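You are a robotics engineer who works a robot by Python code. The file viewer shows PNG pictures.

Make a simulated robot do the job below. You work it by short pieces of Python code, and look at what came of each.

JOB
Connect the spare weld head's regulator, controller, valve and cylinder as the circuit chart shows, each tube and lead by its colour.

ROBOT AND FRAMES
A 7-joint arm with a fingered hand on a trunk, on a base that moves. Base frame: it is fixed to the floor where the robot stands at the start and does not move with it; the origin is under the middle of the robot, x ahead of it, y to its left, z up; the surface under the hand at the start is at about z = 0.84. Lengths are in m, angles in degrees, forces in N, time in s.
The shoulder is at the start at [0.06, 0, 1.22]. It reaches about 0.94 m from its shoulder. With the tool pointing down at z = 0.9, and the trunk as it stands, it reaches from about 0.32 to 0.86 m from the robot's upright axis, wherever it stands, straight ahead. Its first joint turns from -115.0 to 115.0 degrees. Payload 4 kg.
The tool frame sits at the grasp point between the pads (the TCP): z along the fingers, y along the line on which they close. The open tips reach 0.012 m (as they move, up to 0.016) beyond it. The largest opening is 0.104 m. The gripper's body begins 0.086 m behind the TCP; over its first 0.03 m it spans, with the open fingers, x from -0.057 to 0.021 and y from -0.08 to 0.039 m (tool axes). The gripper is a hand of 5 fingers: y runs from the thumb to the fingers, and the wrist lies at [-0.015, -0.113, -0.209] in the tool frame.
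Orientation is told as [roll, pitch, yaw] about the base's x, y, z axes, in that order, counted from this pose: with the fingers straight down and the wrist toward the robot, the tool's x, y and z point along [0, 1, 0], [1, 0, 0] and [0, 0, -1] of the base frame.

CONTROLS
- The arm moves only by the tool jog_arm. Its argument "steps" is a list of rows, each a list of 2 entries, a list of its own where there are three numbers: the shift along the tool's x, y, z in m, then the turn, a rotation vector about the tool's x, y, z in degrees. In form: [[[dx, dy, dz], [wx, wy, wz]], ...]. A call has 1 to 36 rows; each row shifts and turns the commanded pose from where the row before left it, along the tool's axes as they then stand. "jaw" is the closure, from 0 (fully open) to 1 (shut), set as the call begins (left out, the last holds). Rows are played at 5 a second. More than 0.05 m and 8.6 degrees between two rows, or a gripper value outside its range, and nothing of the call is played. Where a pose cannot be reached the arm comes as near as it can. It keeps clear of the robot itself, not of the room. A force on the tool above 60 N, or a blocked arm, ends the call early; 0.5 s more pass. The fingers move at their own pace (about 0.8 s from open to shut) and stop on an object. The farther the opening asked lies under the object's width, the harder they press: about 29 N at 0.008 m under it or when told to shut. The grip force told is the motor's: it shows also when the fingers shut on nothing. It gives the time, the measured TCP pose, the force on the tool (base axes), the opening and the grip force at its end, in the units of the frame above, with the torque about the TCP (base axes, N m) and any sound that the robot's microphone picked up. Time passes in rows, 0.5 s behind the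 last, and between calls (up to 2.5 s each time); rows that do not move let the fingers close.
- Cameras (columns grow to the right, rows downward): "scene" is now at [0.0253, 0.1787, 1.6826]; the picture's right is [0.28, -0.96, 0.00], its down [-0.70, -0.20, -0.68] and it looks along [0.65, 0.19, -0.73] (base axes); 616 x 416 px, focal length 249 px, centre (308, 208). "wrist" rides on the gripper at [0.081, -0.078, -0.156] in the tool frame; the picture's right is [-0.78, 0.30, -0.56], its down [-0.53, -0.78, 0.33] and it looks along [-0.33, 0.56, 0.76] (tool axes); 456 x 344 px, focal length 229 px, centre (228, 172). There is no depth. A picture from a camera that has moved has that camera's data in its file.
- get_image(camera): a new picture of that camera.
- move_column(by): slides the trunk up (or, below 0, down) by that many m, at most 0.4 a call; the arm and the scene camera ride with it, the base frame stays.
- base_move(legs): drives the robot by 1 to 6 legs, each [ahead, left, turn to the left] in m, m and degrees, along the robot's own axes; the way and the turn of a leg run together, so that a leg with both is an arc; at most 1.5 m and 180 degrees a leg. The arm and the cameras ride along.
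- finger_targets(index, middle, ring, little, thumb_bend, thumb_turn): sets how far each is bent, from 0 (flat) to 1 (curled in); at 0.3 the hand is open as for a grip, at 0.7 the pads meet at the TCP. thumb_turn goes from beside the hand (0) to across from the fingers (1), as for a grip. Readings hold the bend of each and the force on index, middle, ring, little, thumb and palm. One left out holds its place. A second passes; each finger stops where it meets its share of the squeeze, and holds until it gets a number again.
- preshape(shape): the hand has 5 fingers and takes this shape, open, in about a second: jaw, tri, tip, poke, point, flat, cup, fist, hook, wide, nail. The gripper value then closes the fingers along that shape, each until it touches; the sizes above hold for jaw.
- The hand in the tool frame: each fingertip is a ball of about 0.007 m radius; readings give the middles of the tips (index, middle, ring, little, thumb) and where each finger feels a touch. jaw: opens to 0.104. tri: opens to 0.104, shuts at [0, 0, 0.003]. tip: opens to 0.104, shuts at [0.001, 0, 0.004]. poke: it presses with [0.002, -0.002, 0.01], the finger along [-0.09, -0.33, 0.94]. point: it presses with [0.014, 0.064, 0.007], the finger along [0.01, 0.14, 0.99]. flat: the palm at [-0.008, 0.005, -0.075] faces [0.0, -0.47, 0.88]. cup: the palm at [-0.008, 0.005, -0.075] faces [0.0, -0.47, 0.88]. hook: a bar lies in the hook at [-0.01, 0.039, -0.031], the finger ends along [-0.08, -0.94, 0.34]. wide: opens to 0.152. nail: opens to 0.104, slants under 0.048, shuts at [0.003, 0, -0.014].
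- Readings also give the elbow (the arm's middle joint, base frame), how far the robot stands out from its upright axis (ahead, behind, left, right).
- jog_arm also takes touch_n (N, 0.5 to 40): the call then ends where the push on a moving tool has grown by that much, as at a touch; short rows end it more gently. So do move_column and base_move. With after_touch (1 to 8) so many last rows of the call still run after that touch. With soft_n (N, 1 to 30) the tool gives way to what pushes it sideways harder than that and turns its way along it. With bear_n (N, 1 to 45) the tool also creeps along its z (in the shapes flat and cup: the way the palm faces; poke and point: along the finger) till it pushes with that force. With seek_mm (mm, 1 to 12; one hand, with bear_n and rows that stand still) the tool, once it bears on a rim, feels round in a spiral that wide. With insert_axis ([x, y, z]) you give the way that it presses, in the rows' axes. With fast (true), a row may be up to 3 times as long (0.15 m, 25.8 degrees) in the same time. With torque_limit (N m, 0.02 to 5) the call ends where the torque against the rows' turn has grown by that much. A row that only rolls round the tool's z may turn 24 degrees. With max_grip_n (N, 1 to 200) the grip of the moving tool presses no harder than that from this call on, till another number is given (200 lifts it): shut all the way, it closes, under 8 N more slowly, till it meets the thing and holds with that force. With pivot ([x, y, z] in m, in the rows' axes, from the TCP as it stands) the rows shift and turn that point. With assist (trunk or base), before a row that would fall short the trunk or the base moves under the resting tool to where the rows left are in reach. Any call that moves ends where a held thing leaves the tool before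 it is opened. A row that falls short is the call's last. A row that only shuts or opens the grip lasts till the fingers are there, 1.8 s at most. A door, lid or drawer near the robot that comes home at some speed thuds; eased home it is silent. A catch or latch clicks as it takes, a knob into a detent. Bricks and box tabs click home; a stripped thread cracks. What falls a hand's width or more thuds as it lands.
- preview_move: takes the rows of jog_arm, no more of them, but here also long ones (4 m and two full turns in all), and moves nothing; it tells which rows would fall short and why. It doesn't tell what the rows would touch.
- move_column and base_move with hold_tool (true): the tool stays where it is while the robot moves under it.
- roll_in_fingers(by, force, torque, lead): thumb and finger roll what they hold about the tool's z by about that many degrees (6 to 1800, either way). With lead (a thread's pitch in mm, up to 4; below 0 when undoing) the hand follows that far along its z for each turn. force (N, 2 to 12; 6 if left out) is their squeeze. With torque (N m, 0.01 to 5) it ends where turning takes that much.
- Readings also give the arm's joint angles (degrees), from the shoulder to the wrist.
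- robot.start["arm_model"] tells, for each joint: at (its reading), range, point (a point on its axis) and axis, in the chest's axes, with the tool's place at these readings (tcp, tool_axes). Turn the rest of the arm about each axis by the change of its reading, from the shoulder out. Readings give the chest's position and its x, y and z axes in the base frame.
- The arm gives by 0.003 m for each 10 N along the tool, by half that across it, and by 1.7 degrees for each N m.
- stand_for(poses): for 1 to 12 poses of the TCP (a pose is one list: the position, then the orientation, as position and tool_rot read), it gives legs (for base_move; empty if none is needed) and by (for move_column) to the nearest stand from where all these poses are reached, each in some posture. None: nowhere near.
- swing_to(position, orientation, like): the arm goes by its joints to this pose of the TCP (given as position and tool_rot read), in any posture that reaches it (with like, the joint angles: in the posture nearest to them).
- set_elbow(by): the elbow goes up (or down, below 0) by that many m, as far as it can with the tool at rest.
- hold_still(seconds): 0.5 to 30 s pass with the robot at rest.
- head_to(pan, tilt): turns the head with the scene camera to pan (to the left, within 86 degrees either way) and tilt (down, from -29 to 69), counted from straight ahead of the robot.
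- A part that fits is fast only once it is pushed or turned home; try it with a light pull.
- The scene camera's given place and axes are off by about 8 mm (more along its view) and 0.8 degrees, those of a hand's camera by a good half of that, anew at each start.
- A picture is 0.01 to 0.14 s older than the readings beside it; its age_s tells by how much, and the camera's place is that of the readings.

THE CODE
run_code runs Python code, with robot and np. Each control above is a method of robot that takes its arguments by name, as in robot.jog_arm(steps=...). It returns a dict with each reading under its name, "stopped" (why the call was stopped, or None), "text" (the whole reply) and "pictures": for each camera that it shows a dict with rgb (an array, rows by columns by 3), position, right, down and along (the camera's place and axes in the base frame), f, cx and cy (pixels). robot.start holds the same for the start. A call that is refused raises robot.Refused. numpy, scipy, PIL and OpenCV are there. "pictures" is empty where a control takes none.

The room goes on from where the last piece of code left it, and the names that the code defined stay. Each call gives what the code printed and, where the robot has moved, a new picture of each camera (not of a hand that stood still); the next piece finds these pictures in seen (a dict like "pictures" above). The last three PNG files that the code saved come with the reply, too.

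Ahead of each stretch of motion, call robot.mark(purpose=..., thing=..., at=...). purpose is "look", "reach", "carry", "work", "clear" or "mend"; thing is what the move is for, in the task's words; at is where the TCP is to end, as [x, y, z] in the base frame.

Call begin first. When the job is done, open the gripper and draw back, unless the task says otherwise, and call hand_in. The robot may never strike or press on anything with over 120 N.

Request:
begin()

```text
The code runs in /workdir/runs/start0.
time: 0.0
position: [0.5322, 0.1576, 1.1394]
tool_rot: [-0.1, 0.1, 0.1]
wrist_force: [0.5, 0.5, 0.0]
wrist_torque: [-0.02, 0.0, 0.0]
finger_gap: 0.1037
finger_force: 0.1
shape: jaw
bend: [0.3, 0.3, 0.3, 0.3, 0.3, 0.97]
finger forces: [0.0, 0.1, 0.0, 0.0, 0.0, 0.1]
fingertips: [[0.0053, 0.0583, 0.0035], [-0.0112, 0.0602, 0.0049], [-0.0278, 0.0583, -0.0004], [-0.043, 0.0567, -0.0186], [-0.0003, -0.059, 0.0026]]
joint angles: [-24.7, 16.8, -3.6, 109.2, -32.4, 22.3, 48.3]
elbow: [0.1531, 0.0419, 1.5522]
trunk travel left (down, up): [-0.8, 0.19]
robot x, y, heading: [0.0027, -0.0016, 0.1]
stands out: [0.608, 0.276, 0.276, 0.276]
chest position: [0.001, 0.0021, 1.2195]
chest axes: [[1.0, 0.0, -0.0011], [0.0, 1.0, -0.0011], [0.0011, 0.0011, 1.0]]
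head pan, tilt: [16.1, 47.0]
at 0 s; pictures: scene, wrist
```

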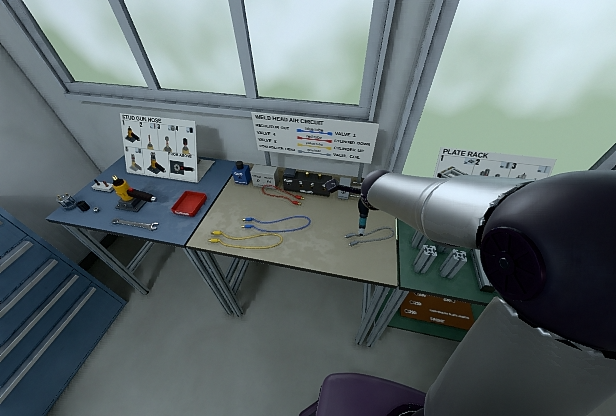

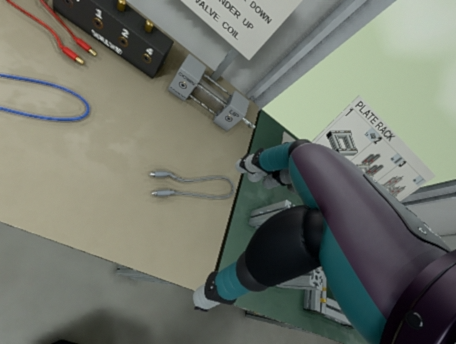

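```python
from PIL import Image
import pprint
print(robot.start.keys())
pprint.pprint(robot.start["arm_model"])
P0=robot.start["pictures"]
for k,v in P0.items():
    print(k,{a:b for a,b in v.items() if a!='rgb'})
def crop(pic,box,s,name):
    im=Image.fromarray(pic['rgb']).crop(box)
    im=im.resize((int(im.width*s),int(im.height*s)),Image.LANCZOS); im.save(name)
crop(P0['scene'],(190,100,410,290),5,'a.png')
crop(P0['scene'],(240,105,390,170),8,'b.png')
crop(P0['wrist'],(0,0,300,230),4,'c.png')
```

```text
dict_keys(['stopped', 'text', 'time', 'position', 'tool_rot', 'wrist_force', 'wrist_torque', 'finger_gap', 'finger_force', 'shape', 'bend', 'finger forces', 'fingertips', 'joint angles', 'elbow', 'trunk travel left (down, up)', 'robot x, y, heading', 'stands out', 'chest position', 'chest axes', 'head pan, tilt', 'pictures', 'arm_model'])
{'at': [-24.75, 16.78, -3.64, 109.22, -32.43, 22.29, 48.33],
 'axis': [[0.0011, 0.0011, -1.0],
          [-0.4186, 0.9082, 0.0005],
          [0.2611, 0.1198, 0.9578],
          [-0.3625, 0.9318, -0.0177],
          [0.7589, 0.284, -0.5861],
          [-0.5961, 0.6653, -0.4494],
          [0.6027, 0.0009, -0.798]],
 'point': [[0.0587, -0.0012, -0.0998],
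           [0.0586, -0.0013, 0.0002],
           [0.086, 0.0112, 0.1008],
           [0.15, 0.0406, 0.3354],
           [0.235, 0.0724, 0.2698],
           [0.4156, 0.14, 0.1303],
           [0.4578, 0.1401, 0.0744]],
 'range': [[-112.0, 112.0],
           [-18.0, 155.0],
           [-147.0, 147.0],
           [2.0, 152.0],
           [-164.0, 164.0],
           [-115.0, 115.0],
           [-172.0, 172.0]],
 'slides': [False, False, False, False, False, False, False],
 'tcp': [0.5293, 0.1552, -0.0788],
 'tool_axes': [[-0.0001, 1.0, 0.0011],
               [1.0, 0.0001, 0.001],
               [0.001, 0.0011, -1.0]]}
scene {'position': array([0.0253, 0.1787, 1.6826]), 'right': array([ 2.771e-01, -9.608e-01,  7.000e-04]), 'down': array([-0.7038, -0.2035, -0.6806]), 'along': array([ 0.6541,  0.1881, -0.7327]), 'f': 248.6, 'cx': 308.0, 'cy': 208.0, 'age_s': 0.033}
wrist {'position': array([0.4541, 0.2388, 1.2963]), 'right': array([ 0.2959, -0.7761,  0.5569]), 'down': array([-0.7783, -0.5339, -0.3306]), 'along': array([ 0.5539, -0.3356, -0.7619]), 'f': 229.3, 'cx': 228.0, 'cy': 172.0, 'age_s': 0.036}
at 0 s; pictures: a.png, b.png, c.png
```

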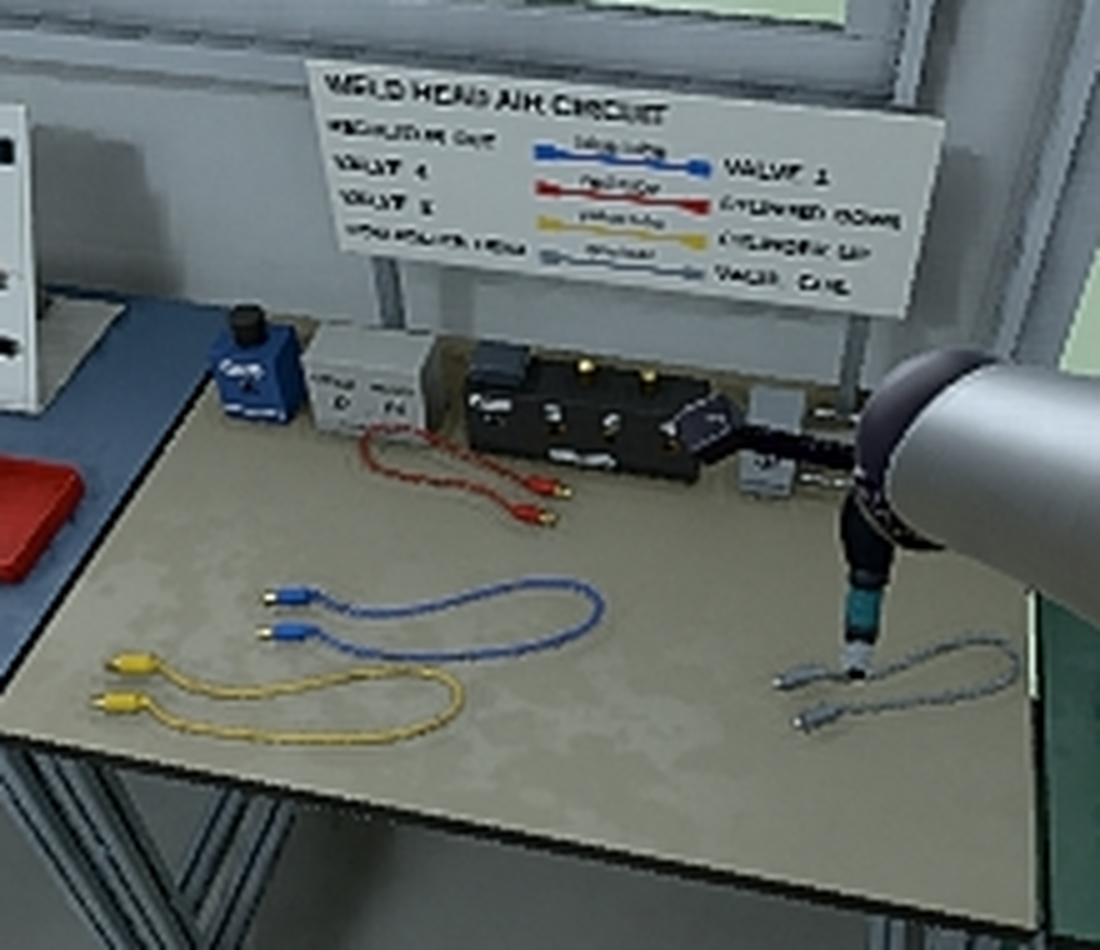

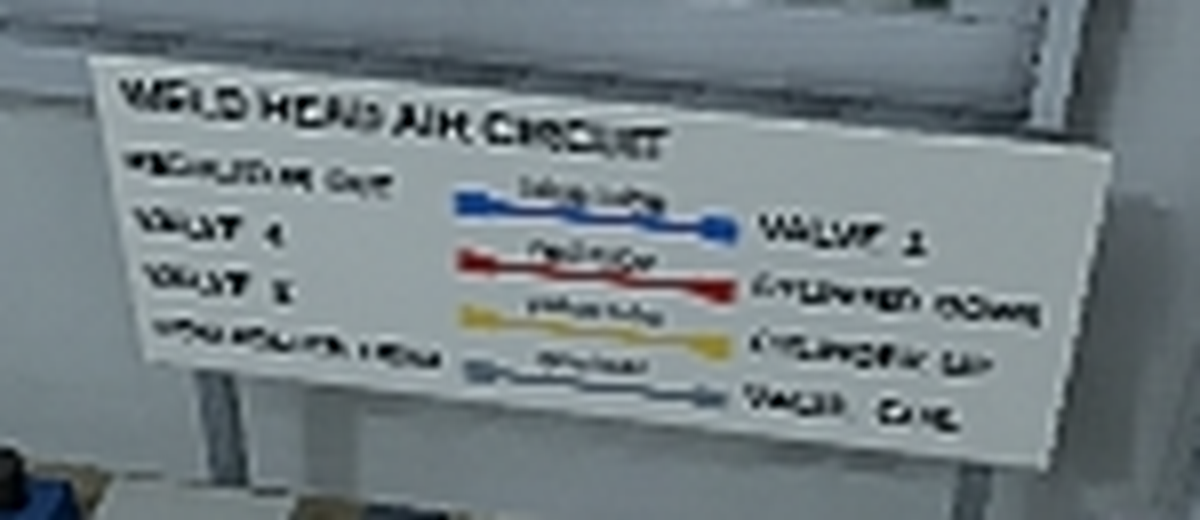

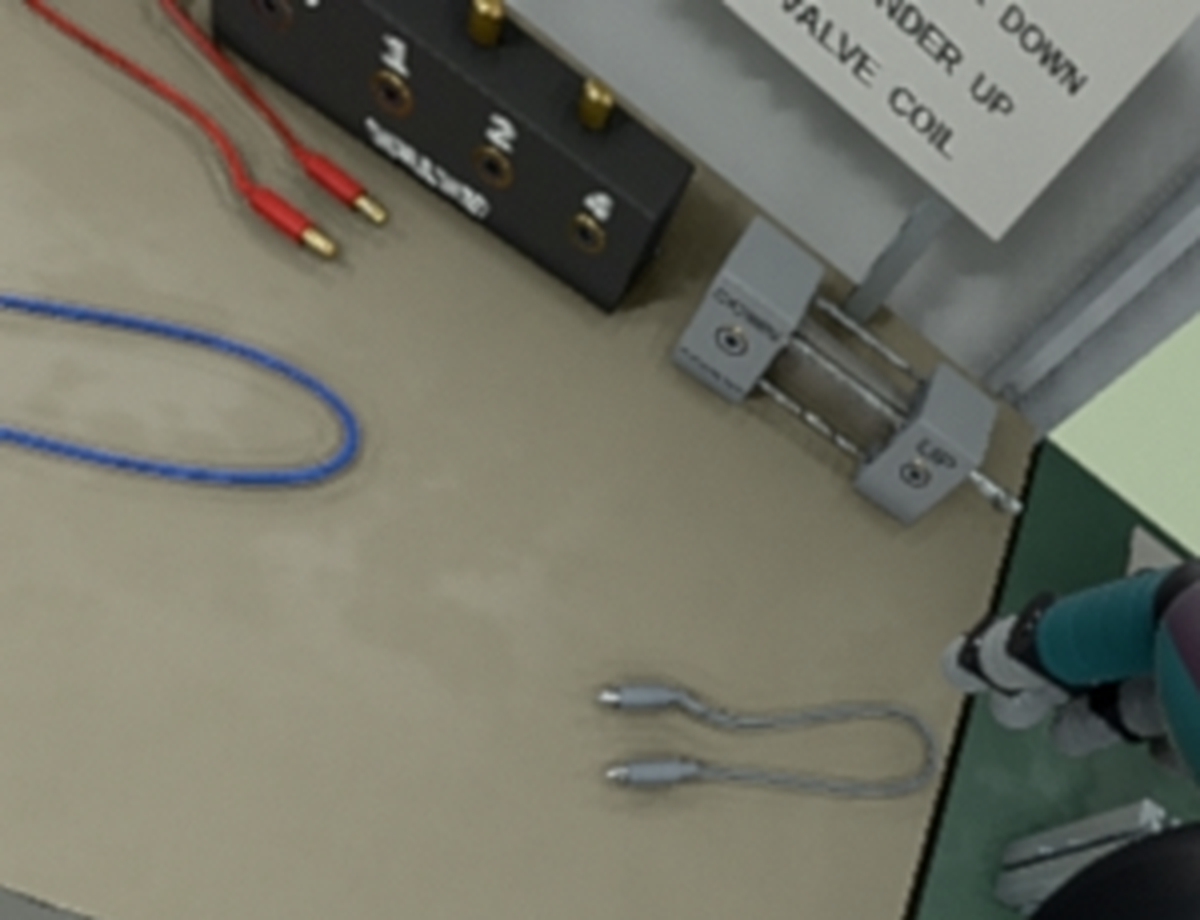

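```python
from scipy.spatial.transform import Rotation as Rot
np.set_printoptions(precision=4,suppress=True,linewidth=160)
def ray(p,u,v):
    d=np.array(p['along'])+np.array(p['right'])*(u-p['cx'])/p['f']+np.array(p['down'])*(v-p['cy'])/p['f']
    return np.array(p['position']),d/np.linalg.norm(d)
def onz(p,u,v,z):
    o,d=ray(p,u,v); return o+d*(z-o[2])/d[2]
def onx(p,u,v,x):
    o,d=ray(p,u,v); return o+d*(x-o[0])/d[0]
def proj(p,X):
    d=np.array(X)-p['position']; z=d@p['along']
    return np.array([p['cx']+p['f']*(d@p['right'])/z,p['cy']+p['f']*(d@p['down'])/z])
def tri(obs):
    A=np.zeros((3,3));b=np.zeros(3)
    for p,u,v in obs:
        o,d=ray(p,u,v);M=np.eye(3)-np.outer(d,d);A+=M;b+=M@o
    X=np.linalg.solve(A,b)
    return X,[np.round(proj(p,X)-[u,v],1) for p,u,v in obs]
S=P0['scene'];W=P0['wrist']
def s(x,y): return (S,190+x/5,100+y/5)
def w(x,y): return (W,x/4,y/4)
for n,a,b in [('red tip far',s(570,492),w(385,217)),('red tip near',s(556,520),w(335,251)),('grey1',s(775,684),w(598,696)),('grey2',s(795,724),w(606,773)),('v1',s(553,432),w(392,94)),('v2',s(611,440),w(493,165)),('v4',s(672,447),w(588,232)),('valve corner',s(697,484),w(612,312)),('blue loop',s(603,605),w(355,440)),('brass1',s(586,366),w(487,5)),('brass2',s(650,376),w(597,92))]:
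    print(n,*tri([a,b]))
for n,a in dict(tl=s(225,320),bl=s(0,735),br=s(1037,927),blue1=s(262,597),blue1b=s(315,597),blue2=s(257,633),blue2b=s(312,632),y1=s(105,663),y1b=s(160,663),y2=s(92,702),y2b=s(148,702),reg=s(222,418),reg2=s(287,423),ctl=s(318,430),ctl2=s(425,440),val=s(470,452),val2=s(697,484),cyl=s(742,492)).items():
    print(n,onz(*a,0.84))
for n,a in dict(vc=w(612,312),vl=w(213,42),c1=w(672,360),c2=w(738,403),c3=w(857,487),c4=w(908,524),g1=w(598,696),g1b=w(680,697),g2=w(606,773),g2b=w(700,770),r1=w(385,217),r1b=w(305,160),r2=w(335,251),r2b=w(248,188)).items():
    print(n,onz(*a,0.84))
```

```text
red tip far [0.8783 0.4463 0.7972] [array([-0.2, -0.7]), array([0. , 1.8])]
red tip near [0.837  0.4487 0.7966] [array([-0.3, -0.7]), array([0.3, 1.8])]
grey1 [0.6745 0.2017 0.8242] [array([-0.1,  0. ]), array([0.1, 0. ])]
grey2 [0.6388 0.1781 0.8243] [array([ 0., -0.]), array([-0.1, -0. ])]
v1 [0.9127 0.4721 0.8442] [array([ 0.1, -1. ]), array([-1. ,  2.1])]
v2 [0.913  0.4117 0.8487] [array([ 0.1, -1. ]), array([-1. ,  2.1])]
v4 [0.8977 0.3471 0.8686] [array([ 0.1, -1. ]), array([-0.8,  1.9])]
valve corner [1.1617 0.363  0.5589] [array([-0.1, -0.1]), array([0.2, 0.2])]
blue loop [0.7416 0.3744 0.7971] [array([-0.5, -0.4]), array([0.9, 1.2])]
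brass1 [0.9138 0.436  0.9343] [array([ 0.5, -0.8]), array([-1.7,  1.1])]
brass2 [0.8794 0.3652 0.9646] [array([ 0.7, -0.6]), array([-2. ,  0.5])]
tl [0.9846 0.8752 0.84  ]
bl [0.4388 0.793  0.84  ]
br [ 0.5023 -0.0183  0.84  ]
blue1 [0.6304 0.6554 0.84  ]
blue1b [0.6434 0.6103 0.84  ]
blue2 [0.5921 0.6412 0.84  ]
blue2b [0.6063 0.596  0.84  ]
y1 [0.5268 0.7502 0.84  ]
y1b [0.5397 0.7055 0.84  ]
y2 [0.4881 0.7391 0.84  ]
y2b [0.501  0.6948 0.84  ]
reg [0.8363 0.8017 0.84  ]
reg2 [0.8477 0.7349 0.84  ]
ctl [0.8468 0.7003 0.84  ]
ctl2 [0.8628 0.5913 0.84  ]
val [0.8588 0.5421 0.84  ]
val2 [0.8771 0.3162 0.84  ]
cyl [0.8784 0.2723 0.84  ]
vc [0.8921 0.3162 0.84  ]
vl [0.8736 0.5412 0.84  ]
c1 [0.8904 0.2726 0.84  ]
c2 [0.8954 0.2254 0.84  ]
c3 [0.9002 0.1302 0.84  ]
c4 [0.9017 0.0856 0.84  ]
g1 [0.667  0.2032 0.84  ]
g1b [0.6915 0.166  0.84  ]
g2 [0.6328 0.18   0.84  ]
g2b [0.6603 0.1377 0.84  ]
r1 [0.8461 0.4312 0.84  ]
r1b [0.8454 0.4744 0.84  ]
r2 [0.8071 0.4333 0.84  ]
r2b [0.8081 0.4785 0.84  ]
at 0 s; pictures: none, as the robot has not moved
```

```python
for n,a in dict(cab=(127,303),legL=(238,316),legL2=(228,314),legR=(358,345),legR2=(370,347),basef=(330,376),cab2=(60,365)).items():
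    print(n,onz(S,*a,0.0))
print('post foot',onz(*w(862,312),0.84),'table back corner',onz(*w(1045,440),0.84))
print('chart corner',tri([s(905,317),w(997,241)]))
for x in (0.96,0.98,1.0,1.02): print(x,onx(*s(905,317),x),onx(*w(997,241),x),onx(*s(943,120),x),onx(*s(342,252),x-0.04),onx(*s(306,60),x-0.04))
poses=[[0.808,0.465,0.85,0,0,-180],[0.86,0.35,0.88,0,0,-85],[0.87,0.25,0.88,0,0,-85],[0.82,0.77,0.88,0,0,-85],[0.68,0.18,0.85,0,0,33],[0.5,0.71,0.85,0,0,16],[0.88,0.11,0.88,0,0,-85]]
for ps in (poses,poses[:-1]):
    try:
        r=robot.stand_for(poses=ps); print(r['text'])
    except Exception as e: print(e)
crop(S,(180,230,420,416),4,'a.png')
```

```text
cab [0.336  1.5506 0.    ]
legL [0.4675 0.7843 0.    ]
legL2 [0.4608 0.8538 0.    ]
legR [0.5144 0.0005 0.    ]
legR2 [ 0.5237 -0.0712  0.    ]
basef [0.3117 0.1301 0.    ]
cab2 [-0.0713  1.6513  0.    ]
post foot [1.0494 0.1871 0.84  ] table back corner [1.0766 0.0046 0.84  ]
chart corner (array([0.9884, 0.1571, 0.9911]), [array([0. , 0.1]), array([ 0. , -0.2])])
0.96 [0.96   0.158  1.0118] [0.96   0.1612 1.0071] [0.96   0.1633 1.1987] [0.92   0.6801 1.0072] [0.92   0.683  1.1951]
0.98 [0.98   0.1575 0.9975] [0.98   0.1581 0.9957] [0.98   0.163  1.1883] [0.94   0.6913 0.9921] [0.94   0.6943 1.1842]
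1.0 [1.     0.1571 0.9831] [1.     0.1551 0.9842] [1.     0.1626 1.1779] [0.96   0.7025 0.977 ] [0.96   0.7056 1.1733]
1.02 [1.02   0.1566 0.9688] [1.02   0.152  0.9728] [1.02   0.1623 1.1676] [0.98   0.7137 0.9619] [0.98   0.7168 1.1624]
legs: [[0.375, 0.45, 0.0]]
by: -0.1
legs: [[0.375, 0.45, 0.0]]
by: -0.1
at 0 s; pictures: scene, wrist, a.png
```

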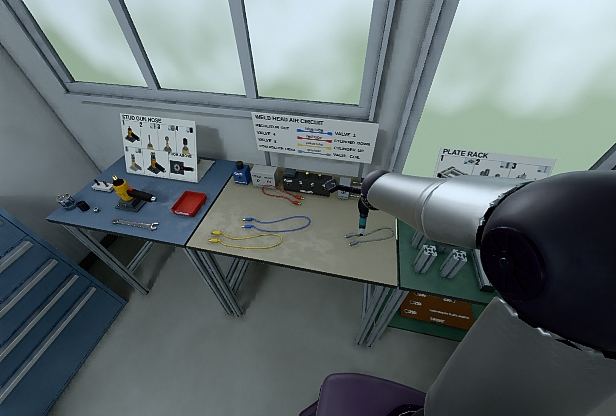

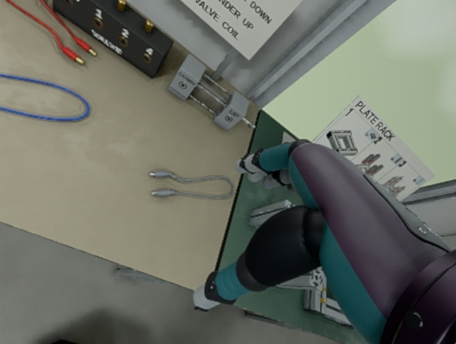

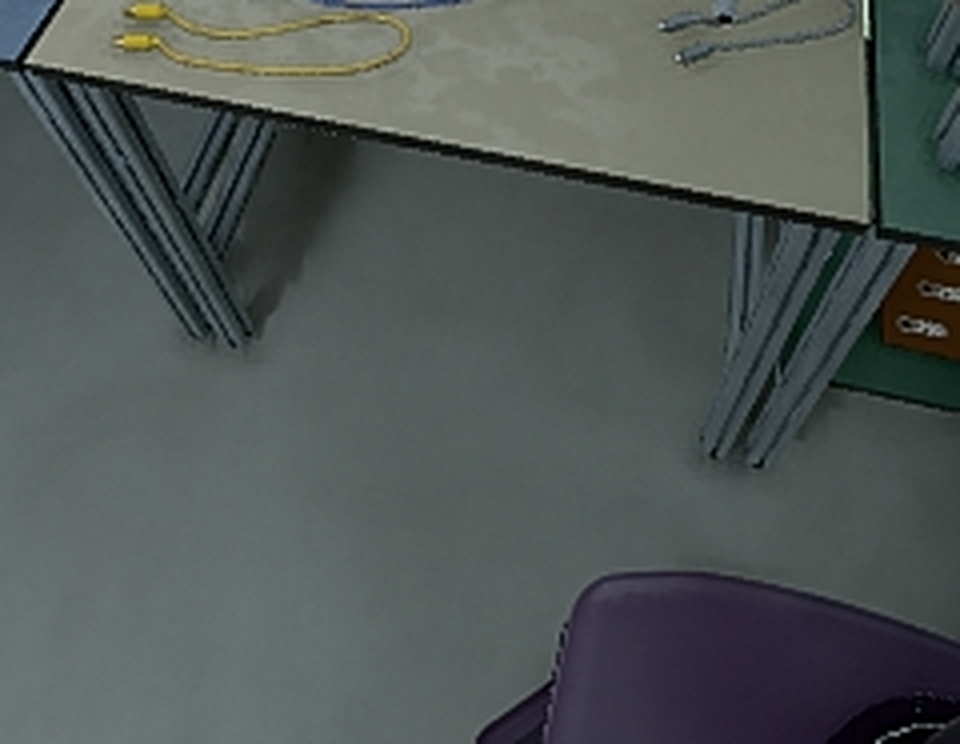

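```python
from scipy.optimize import least_squares
AM=robot.start['arm_model']
AX=np.array(AM['axis']);AX/=np.linalg.norm(AX,axis=1)[:,None];PT=np.array(AM['point']);Q0=np.array(AM['at']);RNG=np.array(AM['range'])
R0=np.array([[0,1,0],[1,0,0],[0,0,-1.]]).T
def RR(rpy): return Rot.from_euler('xyz',rpy,degrees=True).as_matrix()@R0
def rpy(R): return Rot.from_matrix(R@R0.T).as_euler('xyz',degrees=True)
def fk(q):
    R=np.eye(3);t=np.zeros(3);pts=[]
    for i in range(7):
        pts.append(R@PT[i]+t)
        Ri=Rot.from_rotvec(AX[i]*np.radians(q[i]-Q0[i])).as_matrix()
        t=t+R@(PT[i]-Ri@PT[i]);R=R@Ri
    return R@np.array(AM['tcp'])+t,R@np.array(AM['tool_axes']).T,pts
def ik(p,R,chest,hd,q0,wreg=0.0003):
    C=Rot.from_euler('z',hd,degrees=True).as_matrix()
    pl=C.T@(np.array(p)-chest);Rl=C.T@R
    def f(q):
        a,B,_=fk(q);return np.r_[(a-pl)*10,Rot.from_matrix(B@Rl.T).as_rotvec()*2,(q-q0)*wreg]
    r=least_squares(f,np.clip(q0,RNG[:,0]+.01,RNG[:,1]-.01),bounds=(RNG[:,0],RNG[:,1]))
    return r.x,np.linalg.norm(r.fun[:3])/10,np.degrees(np.linalg.norm(r.fun[3:6])/2)
ch=np.array([0.19,0.47,1.2])
for sg in (-1,1):
    q=Q0.copy()
    for yw in range(0,200,15):
        q,e,er=ik([0.79,0.465,0.88],RR([0,0,sg*yw]),ch,4.6,q)
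        print(sg*yw,q.round(0),round(e,4),round(er,1))
```

```text
0 [ -3.  55. -14. 102. -35. -16.  40.] 0.0 0.0
-15 [-15.  57. -24. 102. -19. -11.  47.] 0.0 0.0
-30 [-25.  60. -32. 100.  -8.  -2.  57.] 0.0 0.0
-45 [-31.  64. -38.  96.  -1.   9.  68.] 0.0 0.0
-60 [-35.  68. -42.  91.   4.  22.  79.] 0.0 0.0
-75 [-35.  71. -44.  84.   8.  36.  89.] 0.0 0.0
-90 [-34.  74. -46.  77.  11.  49.  99.] 0.0 0.0
-105 [-31.  77. -47.  69.  15.  62. 109.] 0.0 0.0
-120 [-27.  80. -47.  61.  18.  74. 119.] 0.0 0.0
-135 [-22.  82. -46.  53.  22.  85. 130.] 0.0 0.0
-150 [-17.  84. -45.  46.  27.  94. 142.] 0.0 0.0
-165 [-12.  85. -44.  40.  33. 100. 155.] 0.0 0.0
-180 [ -8.  86. -42.  37.  38. 103. 168.] 0.0 0.0
-195 [-13.  97. -81.  39.  83. 115. 172.] 0.0021 0.9
0 [ -3.  55. -14. 102. -35. -16.  40.] 0.0 0.0
15 [  7.  55.  -6.  99. -59. -19.  44.] 0.0 0.0
30 [  8.  56.  -9.  96. -83. -28.  54.] 0.0 0.0
45 [  8.  59. -12.  90. -97. -39.  55.] 0.0 0.0
60 [   8.   62.  -14.   83. -107.  -49.   54.] 0.0 0.0
75 [   8.   65.  -15.   76. -116.  -59.   50.] 0.0 0.0
90 [   8.   68.  -16.   68. -123.  -68.   46.] 0.0 0.0
105 [   7.   72.  -16.   60. -130.  -77.   40.] 0.0 0.0
120 [   6.   75.  -17.   52. -136.  -85.   34.] 0.0 0.0
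135 [   5.   78.  -17.   45. -142.  -92.   26.] 0.0 0.0
150 [   3.   81.  -18.   40. -148.  -97.   16.] 0.0 0.0
165 [   1.   82.  -19.   37. -155. -100.    6.] 0.0 0.0
180 [  -2.   83.  -21.   37. -161. -100.   -6.] 0.0 0.0
195 [  -7.   82.  -26.   40. -164.  -97.  -19.] 0.0 0.0
at 0 s; pictures: none, as the robot has not moved
```

```python
robot.mark(purpose="reach",thing="weld head bench with the tubes",at=[0.705,0.67,1.14])
r=robot.base_move(legs=[[0.205,0.464,4.5]])
print(r['text'])
PICS={'S0':S,'W0':W}
def keep(n,r=None):
    src=r['pictures'] if r is not None and r.get('pictures') else {}
    for c,k in (('scene','S'),('wrist','W')):
        p=src.get(c)
        if p is None: p=robot.get_image(camera=c)['pictures'][c]
        PICS[k+str(n)]=p
keep(1,r)
crop(PICS['W1'],(0,0,456,344),3,'a.png')
```

```text
time: 3.1
position: [0.7054, 0.6727, 1.1411]
tool_rot: [-0.1, 0.0, 4.3]
wrist_force: [0.1, 0.4, -0.3]
wrist_torque: [0.02, 0.0, 0.01]
finger_gap: 0.1037
finger_force: 0.0
shape: jaw
bend: [0.3, 0.3, 0.3, 0.3, 0.3, 0.97]
finger forces: [0.1, 0.1, 0.0, 0.0, 0.1, 0.0]
fingertips: [[0.0053, 0.0583, 0.0035], [-0.0112, 0.0602, 0.0049], [-0.0278, 0.0583, -0.0004], [-0.043, 0.0567, -0.0186], [-0.0003, -0.059, 0.0026]]
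joint angles: [-24.6, 16.6, -3.6, 109.4, -32.3, 22.3, 48.1]
elbow: [0.3342, 0.5305, 1.5548]
trunk travel left (down, up): [-0.8, 0.19]
robot x, y, heading: [0.1865, 0.4808, 4.4]
stands out: [0.607, 0.276, 0.276, 0.276]
chest position: [0.188, 0.4768, 1.2196]
chest axes: [[0.9971, 0.0762, -0.0009], [-0.0762, 0.9971, -0.0005], [0.0009, 0.0006, 1.0]]
head pan, tilt: [16.1, 47.0]
at 3 s; pictures: scene, wrist, a.png
```

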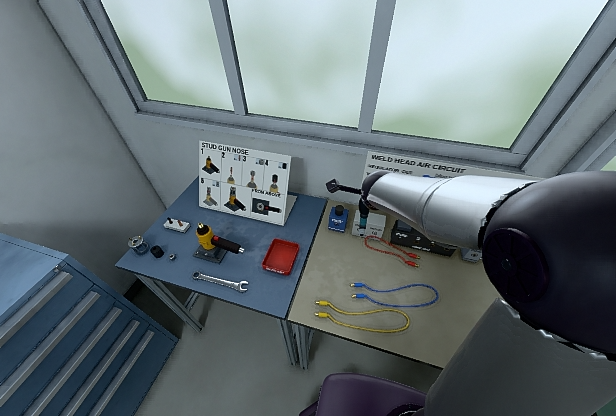

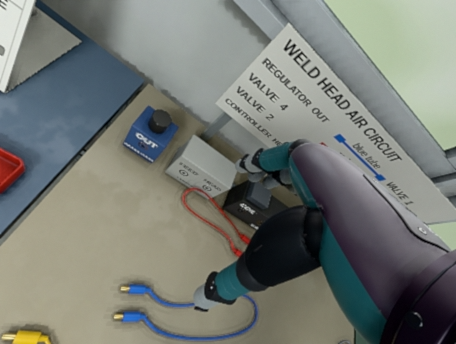

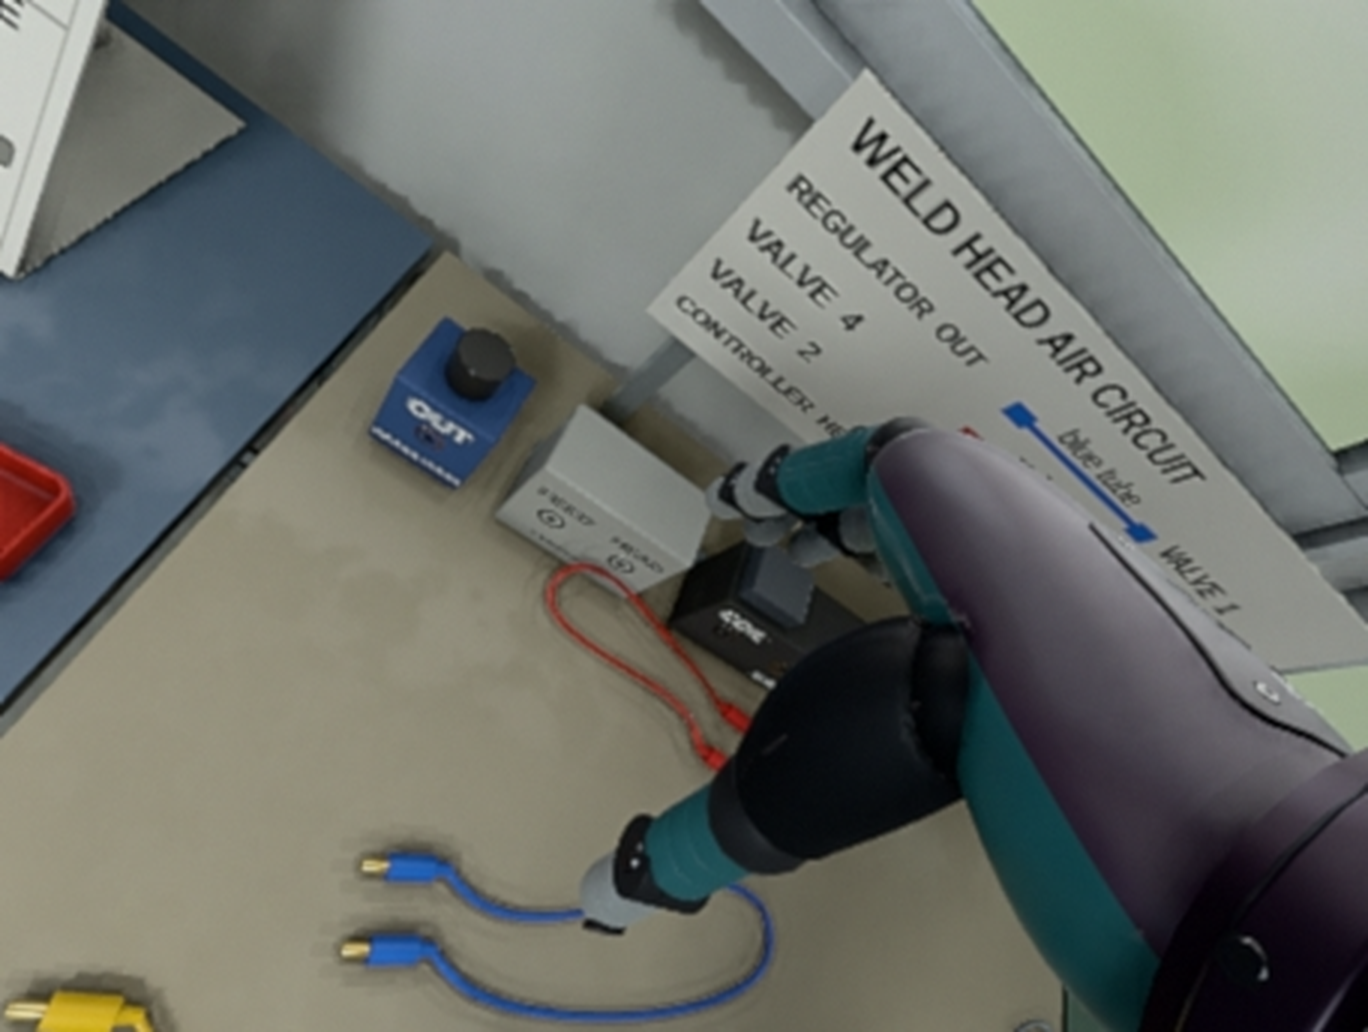

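```python
from PIL import ImageDraw
def zoom(key,box,s,name,pts=None,gamma=1.0,grid=10):
    pic=PICS[key] if isinstance(key,str) else key
    a=pic['rgb']
    if gamma!=1: a=(255*(a/255.)**gamma).astype(np.uint8)
    im=Image.fromarray(a).crop(box)
    im=im.resize((int(im.width*s),int(im.height*s)),Image.BICUBIC)
    d=ImageDraw.Draw(im)
    for u in range((box[0]//grid+1)*grid,box[2],grid):
        x=(u-box[0])*s; d.line([(x,0),(x,6)],fill=(255,255,0)); d.text((x+2,6),str(u),fill=(255,255,0))
    for v in range((box[1]//grid+1)*grid,box[3],grid):
        y=(v-box[1])*s; d.line([(0,y),(6,y)],fill=(255,255,0)); d.text((8,y-5),str(v),fill=(255,255,0))
    if pts is not None:
        for P in pts:
            u,v=proj(pic,P) if len(P)==3 else P
            x=(u-box[0])*s;y=(v-box[1])*s
            d.line([(x-4,y),(x+4,y)],fill=(0,255,0));d.line([(x,y-4),(x,y+4)],fill=(0,255,0))
    if name: im.save(name)
    return im
zoom('W1',(0,264,160,344),8,'a.png')
zoom('W1',(115,100,275,260),7,'b.png',gamma=0.8)
zoom('S1',(305,195,495,345),6,'c.png',gamma=0.8)
```

```text
at 3 s; pictures: a.png, b.png, c.png
```

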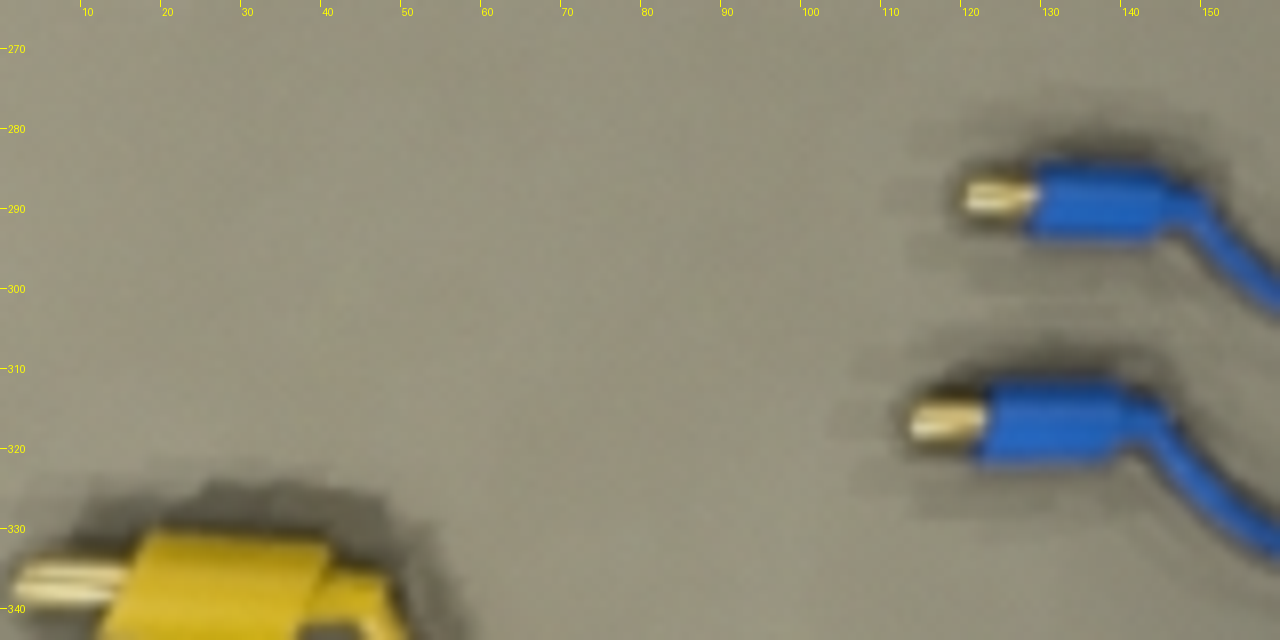

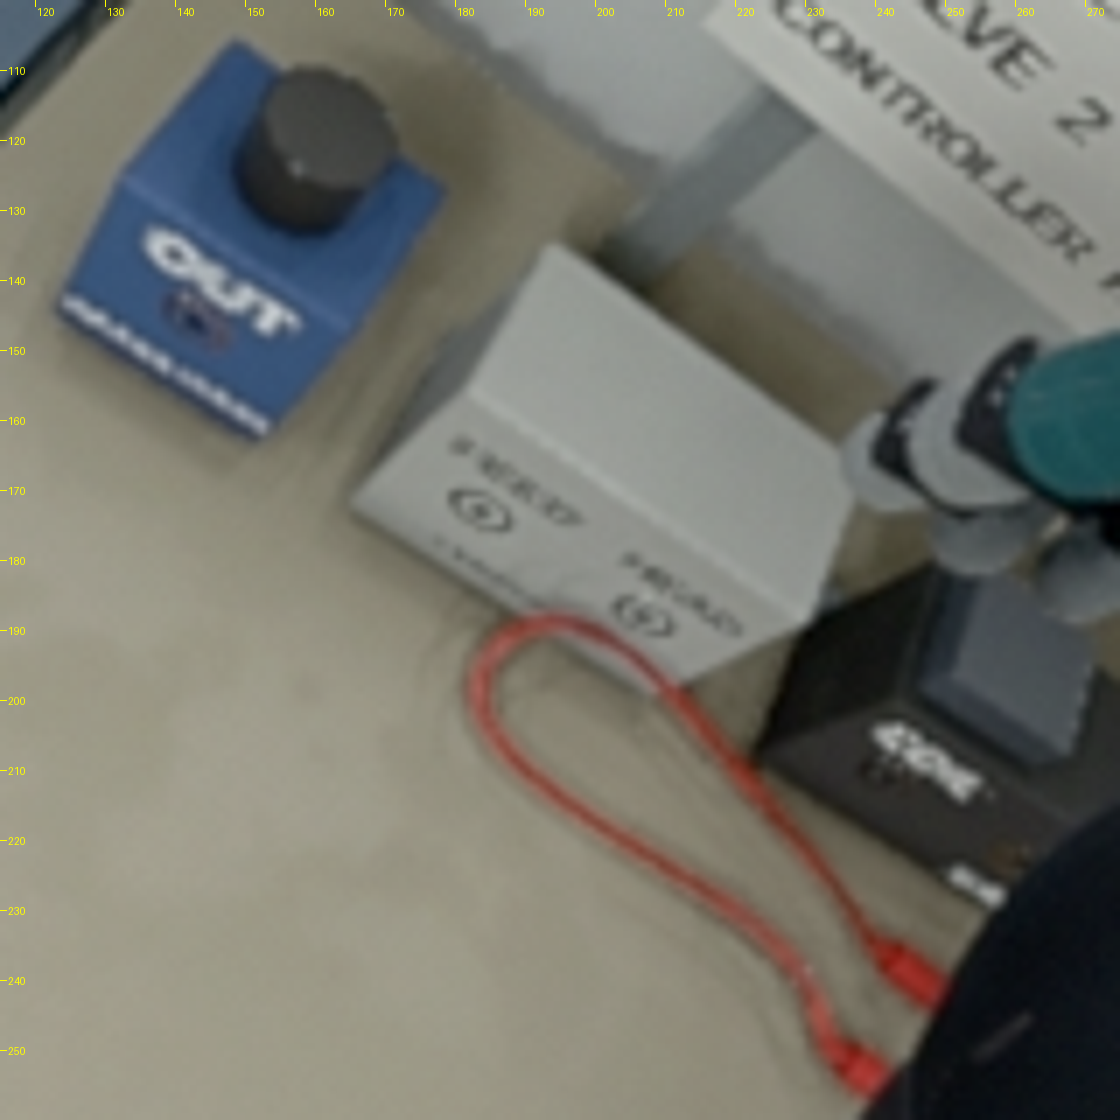

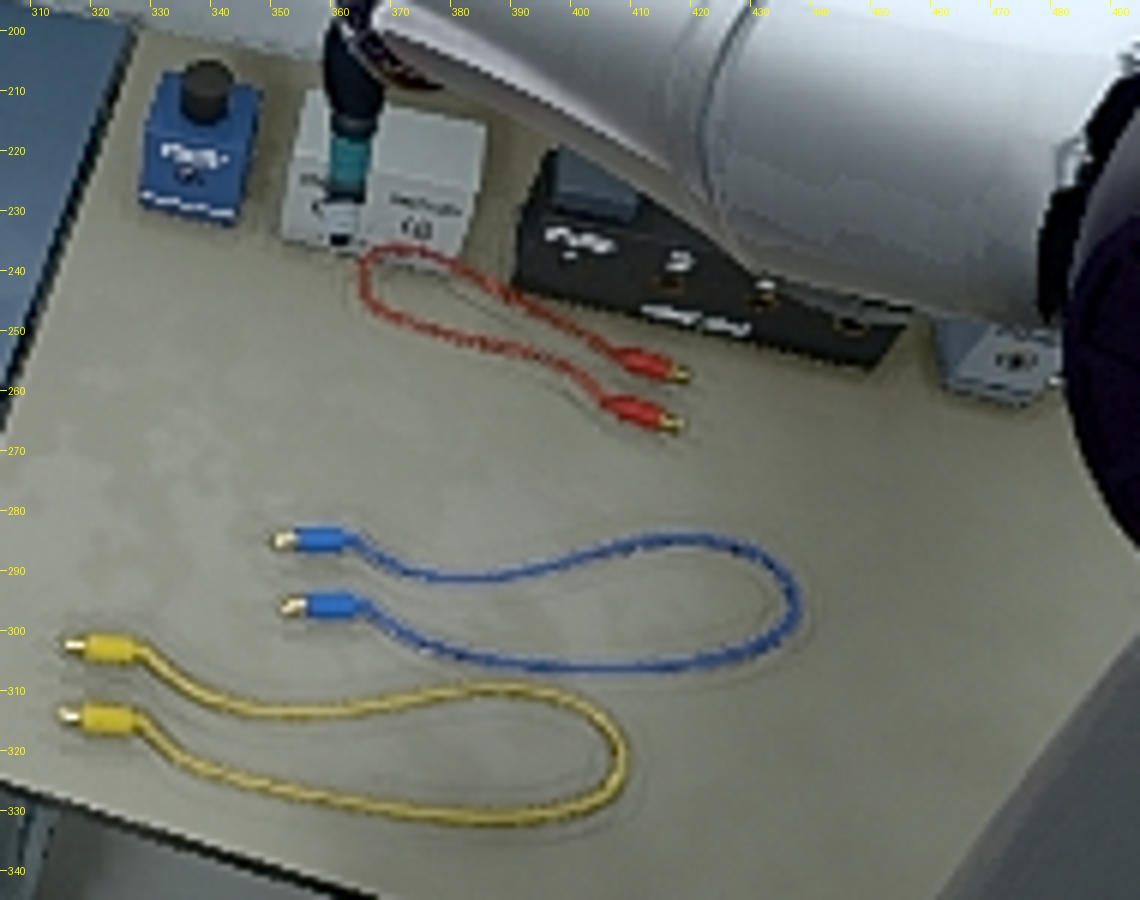

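```python
OBS={}
def ob(name,key,u,v): OBS.setdefault(name,{})[key]=(u,v)
def obz(key,box,s,d):
    for n,(x,y) in d.items(): ob(n,key,box[0]+x/s,box[1]+y/s)
obz('W1',(115,100),7,dict(regBL=(55,315),regBR=(257,443),regTL=(120,178),regTR=(352,330),OUT=(198,322),ctlBL=(350,503),ctlBR=(660,700),ctlTL=(466,393),ctlTR=(808,620),FEED=(480,511),HEAD=(643,617),valBL=(757,755),COIL=(880,770),V1=(1010,857)))
obz('W1',(0,264),8,dict(b1tip=(963,197),b2tip=(908,422),y1tip=(16,583),b1rear=(1205,205),b2rear=(1165,420)))
obz('S1',(305,195),6,dict(regBL=(138,212),regBR=(235,225),OUT=(188,176),ctlBL=(281,245),HEAD=(416,228),valBL=(511,288),V1=(670,283),V2=(762,302),V4=(851,323),valBR=(872,372),DOWN=(1017,359),r1tip=(690,375),r2tip=(683,425),b1tip=(273,541),b2tip=(280,607),y1tip=(63,645),y2tip=(58,714),b1rear=(357,540),b2rear=(368,606)))
obz('W0',(0,0),4,dict(V1=(392,94),V2=(493,165),V4=(588,232),valBR=(612,312),valBL=(213,42),DOWN=(731,341),UP=(915,473),r1tip=(385,217),r2tip=(335,251),g1tip=(598,696),g2tip=(606,773),COIL=(272,4),chBR=(997,241)))
obz('S0',(190,100),5,dict(V1=(553,432),V2=(611,440),V4=(672,447),valBR=(697,484),r1tip=(570,492),r2tip=(556,520),g1tip=(775,684),g2tip=(795,724),b1tip=(262,597),b2tip=(257,633),y1tip=(105,663),y2tip=(92,702),OUT=(250,386),regBL=(222,418),regBR=(287,423),HEAD=(395,408),FEED=(343,401),chBR=(905,317),chBL=(342,252),chTL=(306,60)))
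obz('W1',(0,0),3,dict(chBL=(646,310),chTL=(865,68)))
for n,o in OBS.items():
    if len(o)>1:
        X,res=tri([(PICS[k],*uv) for k,uv in o.items()]); print(n,X,dict(zip(o,res)))
```

```text
regBL [0.8545 0.8079 0.827 ] {'W1': array([-3.1,  2.1]), 'S1': array([-0.3, -0.8]), 'S0': array([ 1.1, -0.6])}
regBR [0.8598 0.7383 0.8325] {'W1': array([-1.2,  1.2]), 'S1': array([-0.5, -0.2]), 'S0': array([ 0.7, -0.5])}
OUT [0.861  0.7737 0.871 ] {'W1': array([-1.8,  0.5]), 'S1': array([ 0.2, -0.1]), 'S0': array([ 0.4, -0.3])}
ctlBL [0.885  0.702  0.7938] {'W1': array([-0.7, -0. ]), 'S1': array([ 0.4, -0.1])}
FEED [0.8672 0.6757 0.8697] {'W1': array([-1. ,  0.5]), 'S0': array([ 0.3, -0.4])}
HEAD [0.8645 0.6172 0.8783] {'W1': array([-1.4,  0.9]), 'S1': array([-0. , -0.1]), 'S0': array([ 0.5, -0.6])}
valBL [0.8744 0.5432 0.8364] {'W1': array([-0.6,  0.2]), 'S1': array([ 0.5, -0.6]), 'W0': array([-0.7,  0.6])}
COIL [0.8774 0.5166 0.8799] {'W1': array([ 1. , -0.8]), 'W0': array([-1.2,  0.9])}
V1 [0.8776 0.4565 0.8782] {'W1': array([0.3, 0.5]), 'S1': array([-0.8, -0.2]), 'W0': array([-2.1,  1.6]), 'S0': array([ 0.9, -1. ])}
b1tip [0.6341 0.6551 0.8369] {'W1': array([-1. ,  1.1]), 'S1': array([-0.4, -0.3]), 'S0': array([ 0.6, -0.1])}
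b2tip [0.5962 0.6411 0.8361] {'W1': array([-1.3,  1.2]), 'S1': array([-0.3, -0.3]), 'S0': array([ 0.6, -0.1])}
y1tip [0.5312 0.7533 0.8336] {'W1': array([0.4, 0.8]), 'S1': array([-0.6, -0.2]), 'S0': array([ 0.4, -0. ])}
b1rear [0.6552 0.6055 0.8312] {'W1': array([-0.2,  0. ]), 'S1': array([ 0.1, -0. ])}
b2rear [0.6163 0.591  0.8322] {'W1': array([-0.3,  0. ]), 'S1': array([ 0.2, -0. ])}
V2 [0.876  0.3996 0.8846] {'S1': array([-0.2,  0.2]), 'W0': array([-1.8,  1.5]), 'S0': array([ 0.6, -1.1])}
V4 [0.8833 0.3441 0.8818] {'S1': array([ 0.1, -0.1]), 'W0': array([-1.1,  1.9]), 'S0': array([ 0.1, -0.9])}
valBR [0.8829 0.3159 0.8412] {'S1': array([ 0. , -0.2]), 'W0': array([-1.5,  1.8]), 'S0': array([ 0.3, -1. ])}
DOWN [0.8868 0.2496 0.8866] {'S1': array([ 0.1, -0.1]), 'W0': array([-0.1,  0.1])}
r1tip [0.8353 0.4287 0.8446] {'S1': array([-0.2, -0.1]), 'W0': array([-1.7,  1.7]), 'S0': array([ 0.6, -1. ])}
r2tip [0.7965 0.4307 0.8443] {'S1': array([-0.3, -0.2]), 'W0': array([-1.9,  2.1]), 'S0': array([ 0.6, -1. ])}
y2tip [0.4912 0.7411 0.8368] {'S1': array([-0.2,  0.3]), 'S0': array([ 0.2, -0.2])}
g1tip [0.6745 0.2017 0.8242] {'W0': array([0.1, 0. ]), 'S0': array([-0.1,  0. ])}
g2tip [0.6388 0.1781 0.8243] {'W0': array([-0.1, -0. ]), 'S0': array([ 0., -0.])}
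chBR [0.9884 0.1571 0.9911] {'W0': array([ 0. , -0.2]), 'S0': array([0. , 0.1])}
chBL [0.9858 0.7139 0.9647] {'S0': array([ 0.4, -1.1]), 'W1': array([-2.1,  1.9])}
chTL [0.9753 0.7145 1.1695] {'S0': array([-0.2, -1. ]), 'W1': array([-1.8,  3.4])}
at 3 s; pictures: none, as the robot has not moved
```

```python
def camR(p):
    M=np.array([p['right'],p['down'],p['along']]).T
    U,_,Vt=np.linalg.svd(M);return U@Vt
CAL={'W':np.zeros(6),'S':np.zeros(6)}
def corr(p,c,e=None):
    R=camR(p);pos=np.array(p['position'])+R@c[:3];R=R@Rot.from_rotvec(c[3:]).as_matrix()
    if e is not None:
        pos=pos+e[:3];R=Rot.from_rotvec(e[3:]).as_matrix()@R
    q=dict(p);q.update(position=pos,right=R[:,0],down=R[:,1],along=R[:,2]);return q
EPS={}
def cam(k): return corr(PICS[k],CAL[k[0]],EPS.get(k))
ONTABLE=['regBL','regBR','ctlBL','ctlBR','valBL','valBR']
PLUGZ=['b1tip','b2tip','y1tip','y2tip','r1tip','r2tip','b1rear','b2rear']
PORTS=['OUT','FEED','HEAD','COIL','V1','V2','V4','DOWN','UP']
X={};G={'zt':0.84,'zp':0.88,'u':0.91,'th':np.radians(4.6)}
def ba(verbose=True):
    names=[n for n in OBS if len(OBS[n])>1 or n in ONTABLE+PORTS]
    keys=sorted({k for n in names for k in OBS[n]})
    for n in names:
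        if n not in X:
            o=OBS[n]
            X[n]=tri([(cam(k),*uv) for k,uv in o.items()])[0] if len(o)>1 else onz(cam(list(o)[0]),*list(o.values())[0],0.86)
    x0=np.r_[CAL['W'],CAL['S'],G['zt'],G['zp'],G['u'],G['th'],np.concatenate([EPS.get(k,np.zeros(6)) for k in keys]),np.concatenate([X[n] for n in names])]
    nk=len(keys)
    def unpack(x): return x[:6],x[6:12],x[12:16],x[16:16+6*nk].reshape(-1,6),x[16+6*nk:].reshape(-1,3)
    def f(x):
        cw,cs,g,E,XX=unpack(x)
        cams={k:corr(PICS[k],cw if k[0]=='W' else cs,E[i]) for i,k in enumerate(keys)}
        r=[cw[:3]/0.004,cw[3:]/np.radians(.45),cs[:3]/0.008,cs[3:]/np.radians(.8),[(g[0]-0.84)/0.01]]
        for i,k in enumerate(keys):
            r+= [E[i,:3]/(0.0005 if k[0]=='W' else 0.002),E[i,3:]/np.radians(.1)]
        for n,P in zip(names,XX):
            for k,uv in OBS[n].items(): r.append((proj(cams[k],P)-uv)/(0.5))
            if n in ONTABLE: r.append([(P[2]-g[0])/0.0005])
            if n in PLUGZ: r.append([(P[2]-g[0]-0.0075)/0.001])
            if n in PORTS: r.append([(P[2]-g[1])/0.002])
            if n in PORTS+ONTABLE: r.append([(P[0]*np.cos(g[3])+P[1]*np.sin(g[3])-g[2])/0.002])
        return np.concatenate(r)
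    s_=least_squares(f,x0,x_scale=0.001,loss='soft_l1',f_scale=2)
    cw,cs,g,E,XX=unpack(s_.x)
    CAL['W']=cw;CAL['S']=cs;G.update(zt=g[0],zp=g[1],u=g[2],th=g[3])
    for i,k in enumerate(keys): EPS[k]=E[i]
    C=np.sqrt(np.diag(np.linalg.inv(s_.jac.T@s_.jac)));sd=unpack(C)
    for n,P in zip(names,XX): X[n]=P
    print('cost',round(s_.cost,1),'W',cw[:3]*1000,np.degrees(cw[3:]),'sd',sd[0][:3]*1000,'S',cs[:3]*1000,np.degrees(cs[3:]))
    print(G,np.degrees(G['th']),'sd',sd[2])
    if verbose:
        for i,n in enumerate(names):
            if verbose is True or n in verbose: print(n,X[n],(sd[4][i]*1000).round(1),' '.join(k+str(np.round(proj(cam(k),X[n])-uv,1)) for k,uv in OBS[n].items()))
ba()
```

```text
cost 23.3 W [-0.2869  0.0881 -1.4815] [ 0.2258 -0.0856 -0.3793] sd [3.6784 3.7701 3.6235] S [5.0917 0.4137 4.185 ] [ 0.4242 -0.266   0.3504]
{'zt': np.float64(0.8393227137454214), 'zp': np.float64(0.8820577537098003), 'u': np.float64(0.9093554326930172), 'th': np.float64(0.06996964837185357)} 4.008965545721622 sd [0.004  0.0041 0.0059 0.0051]
regBL [0.8546 0.8069 0.8393] [5.  4.7 4. ] W1[-0.4  0.2] S1[ 0.2 -0.7] S0[ 0.8 -0.1]
regBR [0.8605 0.7397 0.8394] [5.  4.7 4. ] W1[ 0.1 -0.1] S1[-0.4  0.3] S0[0.2 0.4]
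OUT [0.8577 0.7732 0.8827] [4.9 4.6 4.4] W1[ 0.  -0.3] S1[0.4 0.4] S0[-0.3  0.5]
ctlBL [0.8617 0.7062 0.8393] [5.  4.7 4. ] W1[0.1 0.3] S1[-0.3 -1. ]
ctlBR [0.8706 0.5854 0.8393] [5.1 5.  4. ] W1[-0.  0.]
FEED [0.8639 0.6777 0.8812] [4.9 4.7 4.4] W1[ 0.3 -0.1] S0[-0.7  0.3]
HEAD [0.8673 0.6188 0.8827] [5.  4.7 4.3] W1[-0.1 -0.3] S1[0.2 0.2] S0[0.2 0.3]
valBL [0.8735 0.5462 0.8393] [5.1 5.1 4. ] W1[-0.9  0.3] S1[0.5 0.4] W0[ 0.5 -0.7]
COIL [0.8758 0.5197 0.8817] [4.9 5.  4.2] W1[ 0.4 -0.2] W0[-0.4  0.2]
V1 [0.8796 0.4594 0.881 ] [5.  5.  4.2] W1[ 0.5 -0. ] S1[-0.5  0.1] W0[-0.2  0. ] S0[ 0.5 -0. ]
b1tip [0.6357 0.6566 0.847 ] [4.6 4.3 4.1] W1[ 0.  -0.1] S1[-0.  0.] S0[-0.   0.2]
b2tip [0.5986 0.6425 0.8468] [4.6 4.3 4.1] W1[-0.1 -0. ] S1[ 0.3 -0.1] S0[0.1 0. ]
y1tip [0.5333 0.7533 0.847 ] [4.7 4.1 4.1] W1[ 0.1 -0. ] S1[-0.2  0.1] S0[-0.3  0.1]
b1rear [0.6544 0.6098 0.8468] [4.6 4.4 4.1] W1[-0.1  0. ] S1[ 0.1 -0.1]
b2rear [0.6169 0.5952 0.8468] [4.7 4.4 4.1] W1[-0.1  0. ] S1[ 0.3 -0.2]
V2 [0.8829 0.4038 0.883 ] [5.3 4.9 4.3] S1[-0.5  0.1] W0[0.1 0.2] S0[ 0.2 -0.3]
V4 [0.8876 0.3484 0.8827] [5.3 4.9 4.3] S1[ 0.1 -0.2] W0[-0.   0.3] S0[-0.5 -0.2]
valBR [0.8899 0.3198 0.8394] [5.5 5.  4. ] S1[ 0.  -0.4] W0[-0.3  0.5] S0[ 0.  -0.2]
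DOWN [0.8933 0.2531 0.8817] [5.5 5.  4.3] S1[-0.2  0.2] W0[ 0.2 -0.1]
r1tip [0.8385 0.432  0.8467] [5.2 4.8 4.1] S1[0.  0.2] W0[-0.  -0.1] S0[ 0.2 -0.1]
r2tip [0.7998 0.4339 0.8467] [5.1 4.8 4.1] S1[0.1 0.1] W0[-0.1 -0.1] S0[ 0.3 -0.2]
y2tip [0.4967 0.7424 0.8467] [4.7 4.4 4.1] S1[0.1 0.2] S0[-0.1 -0.3]
UP [0.9034 0.1128 0.8817] [5.9 5.2 4.4] W0[ 0.  -0.1]
g1tip [0.6622 0.2053 0.85  ] [ 6.8  4.6 11.2] W0[0.2 0. ] S0[-0.4  0.1]
g2tip [0.6301 0.182  0.8465] [5.8 4.7 9.9] W0[0.1 0. ] S0[-0.2  0. ]
chBR [1.0208 0.157  0.9734] [17.4  5.6 11.7] W0[-0.  -0.2] S0[0.2 0.3]
chBL [0.9906 0.716  0.9682] [6.6 4.7 5.6] S0[ 0.1 -0.2] W1[-0.1  0.1]
chTL [0.9894 0.7178 1.1696] [6.7 4.4 4.3] S0[-0.1 -0.4] W1[-0.1  0.1]
at 3 s; pictures: none, as the robot has not moved
```

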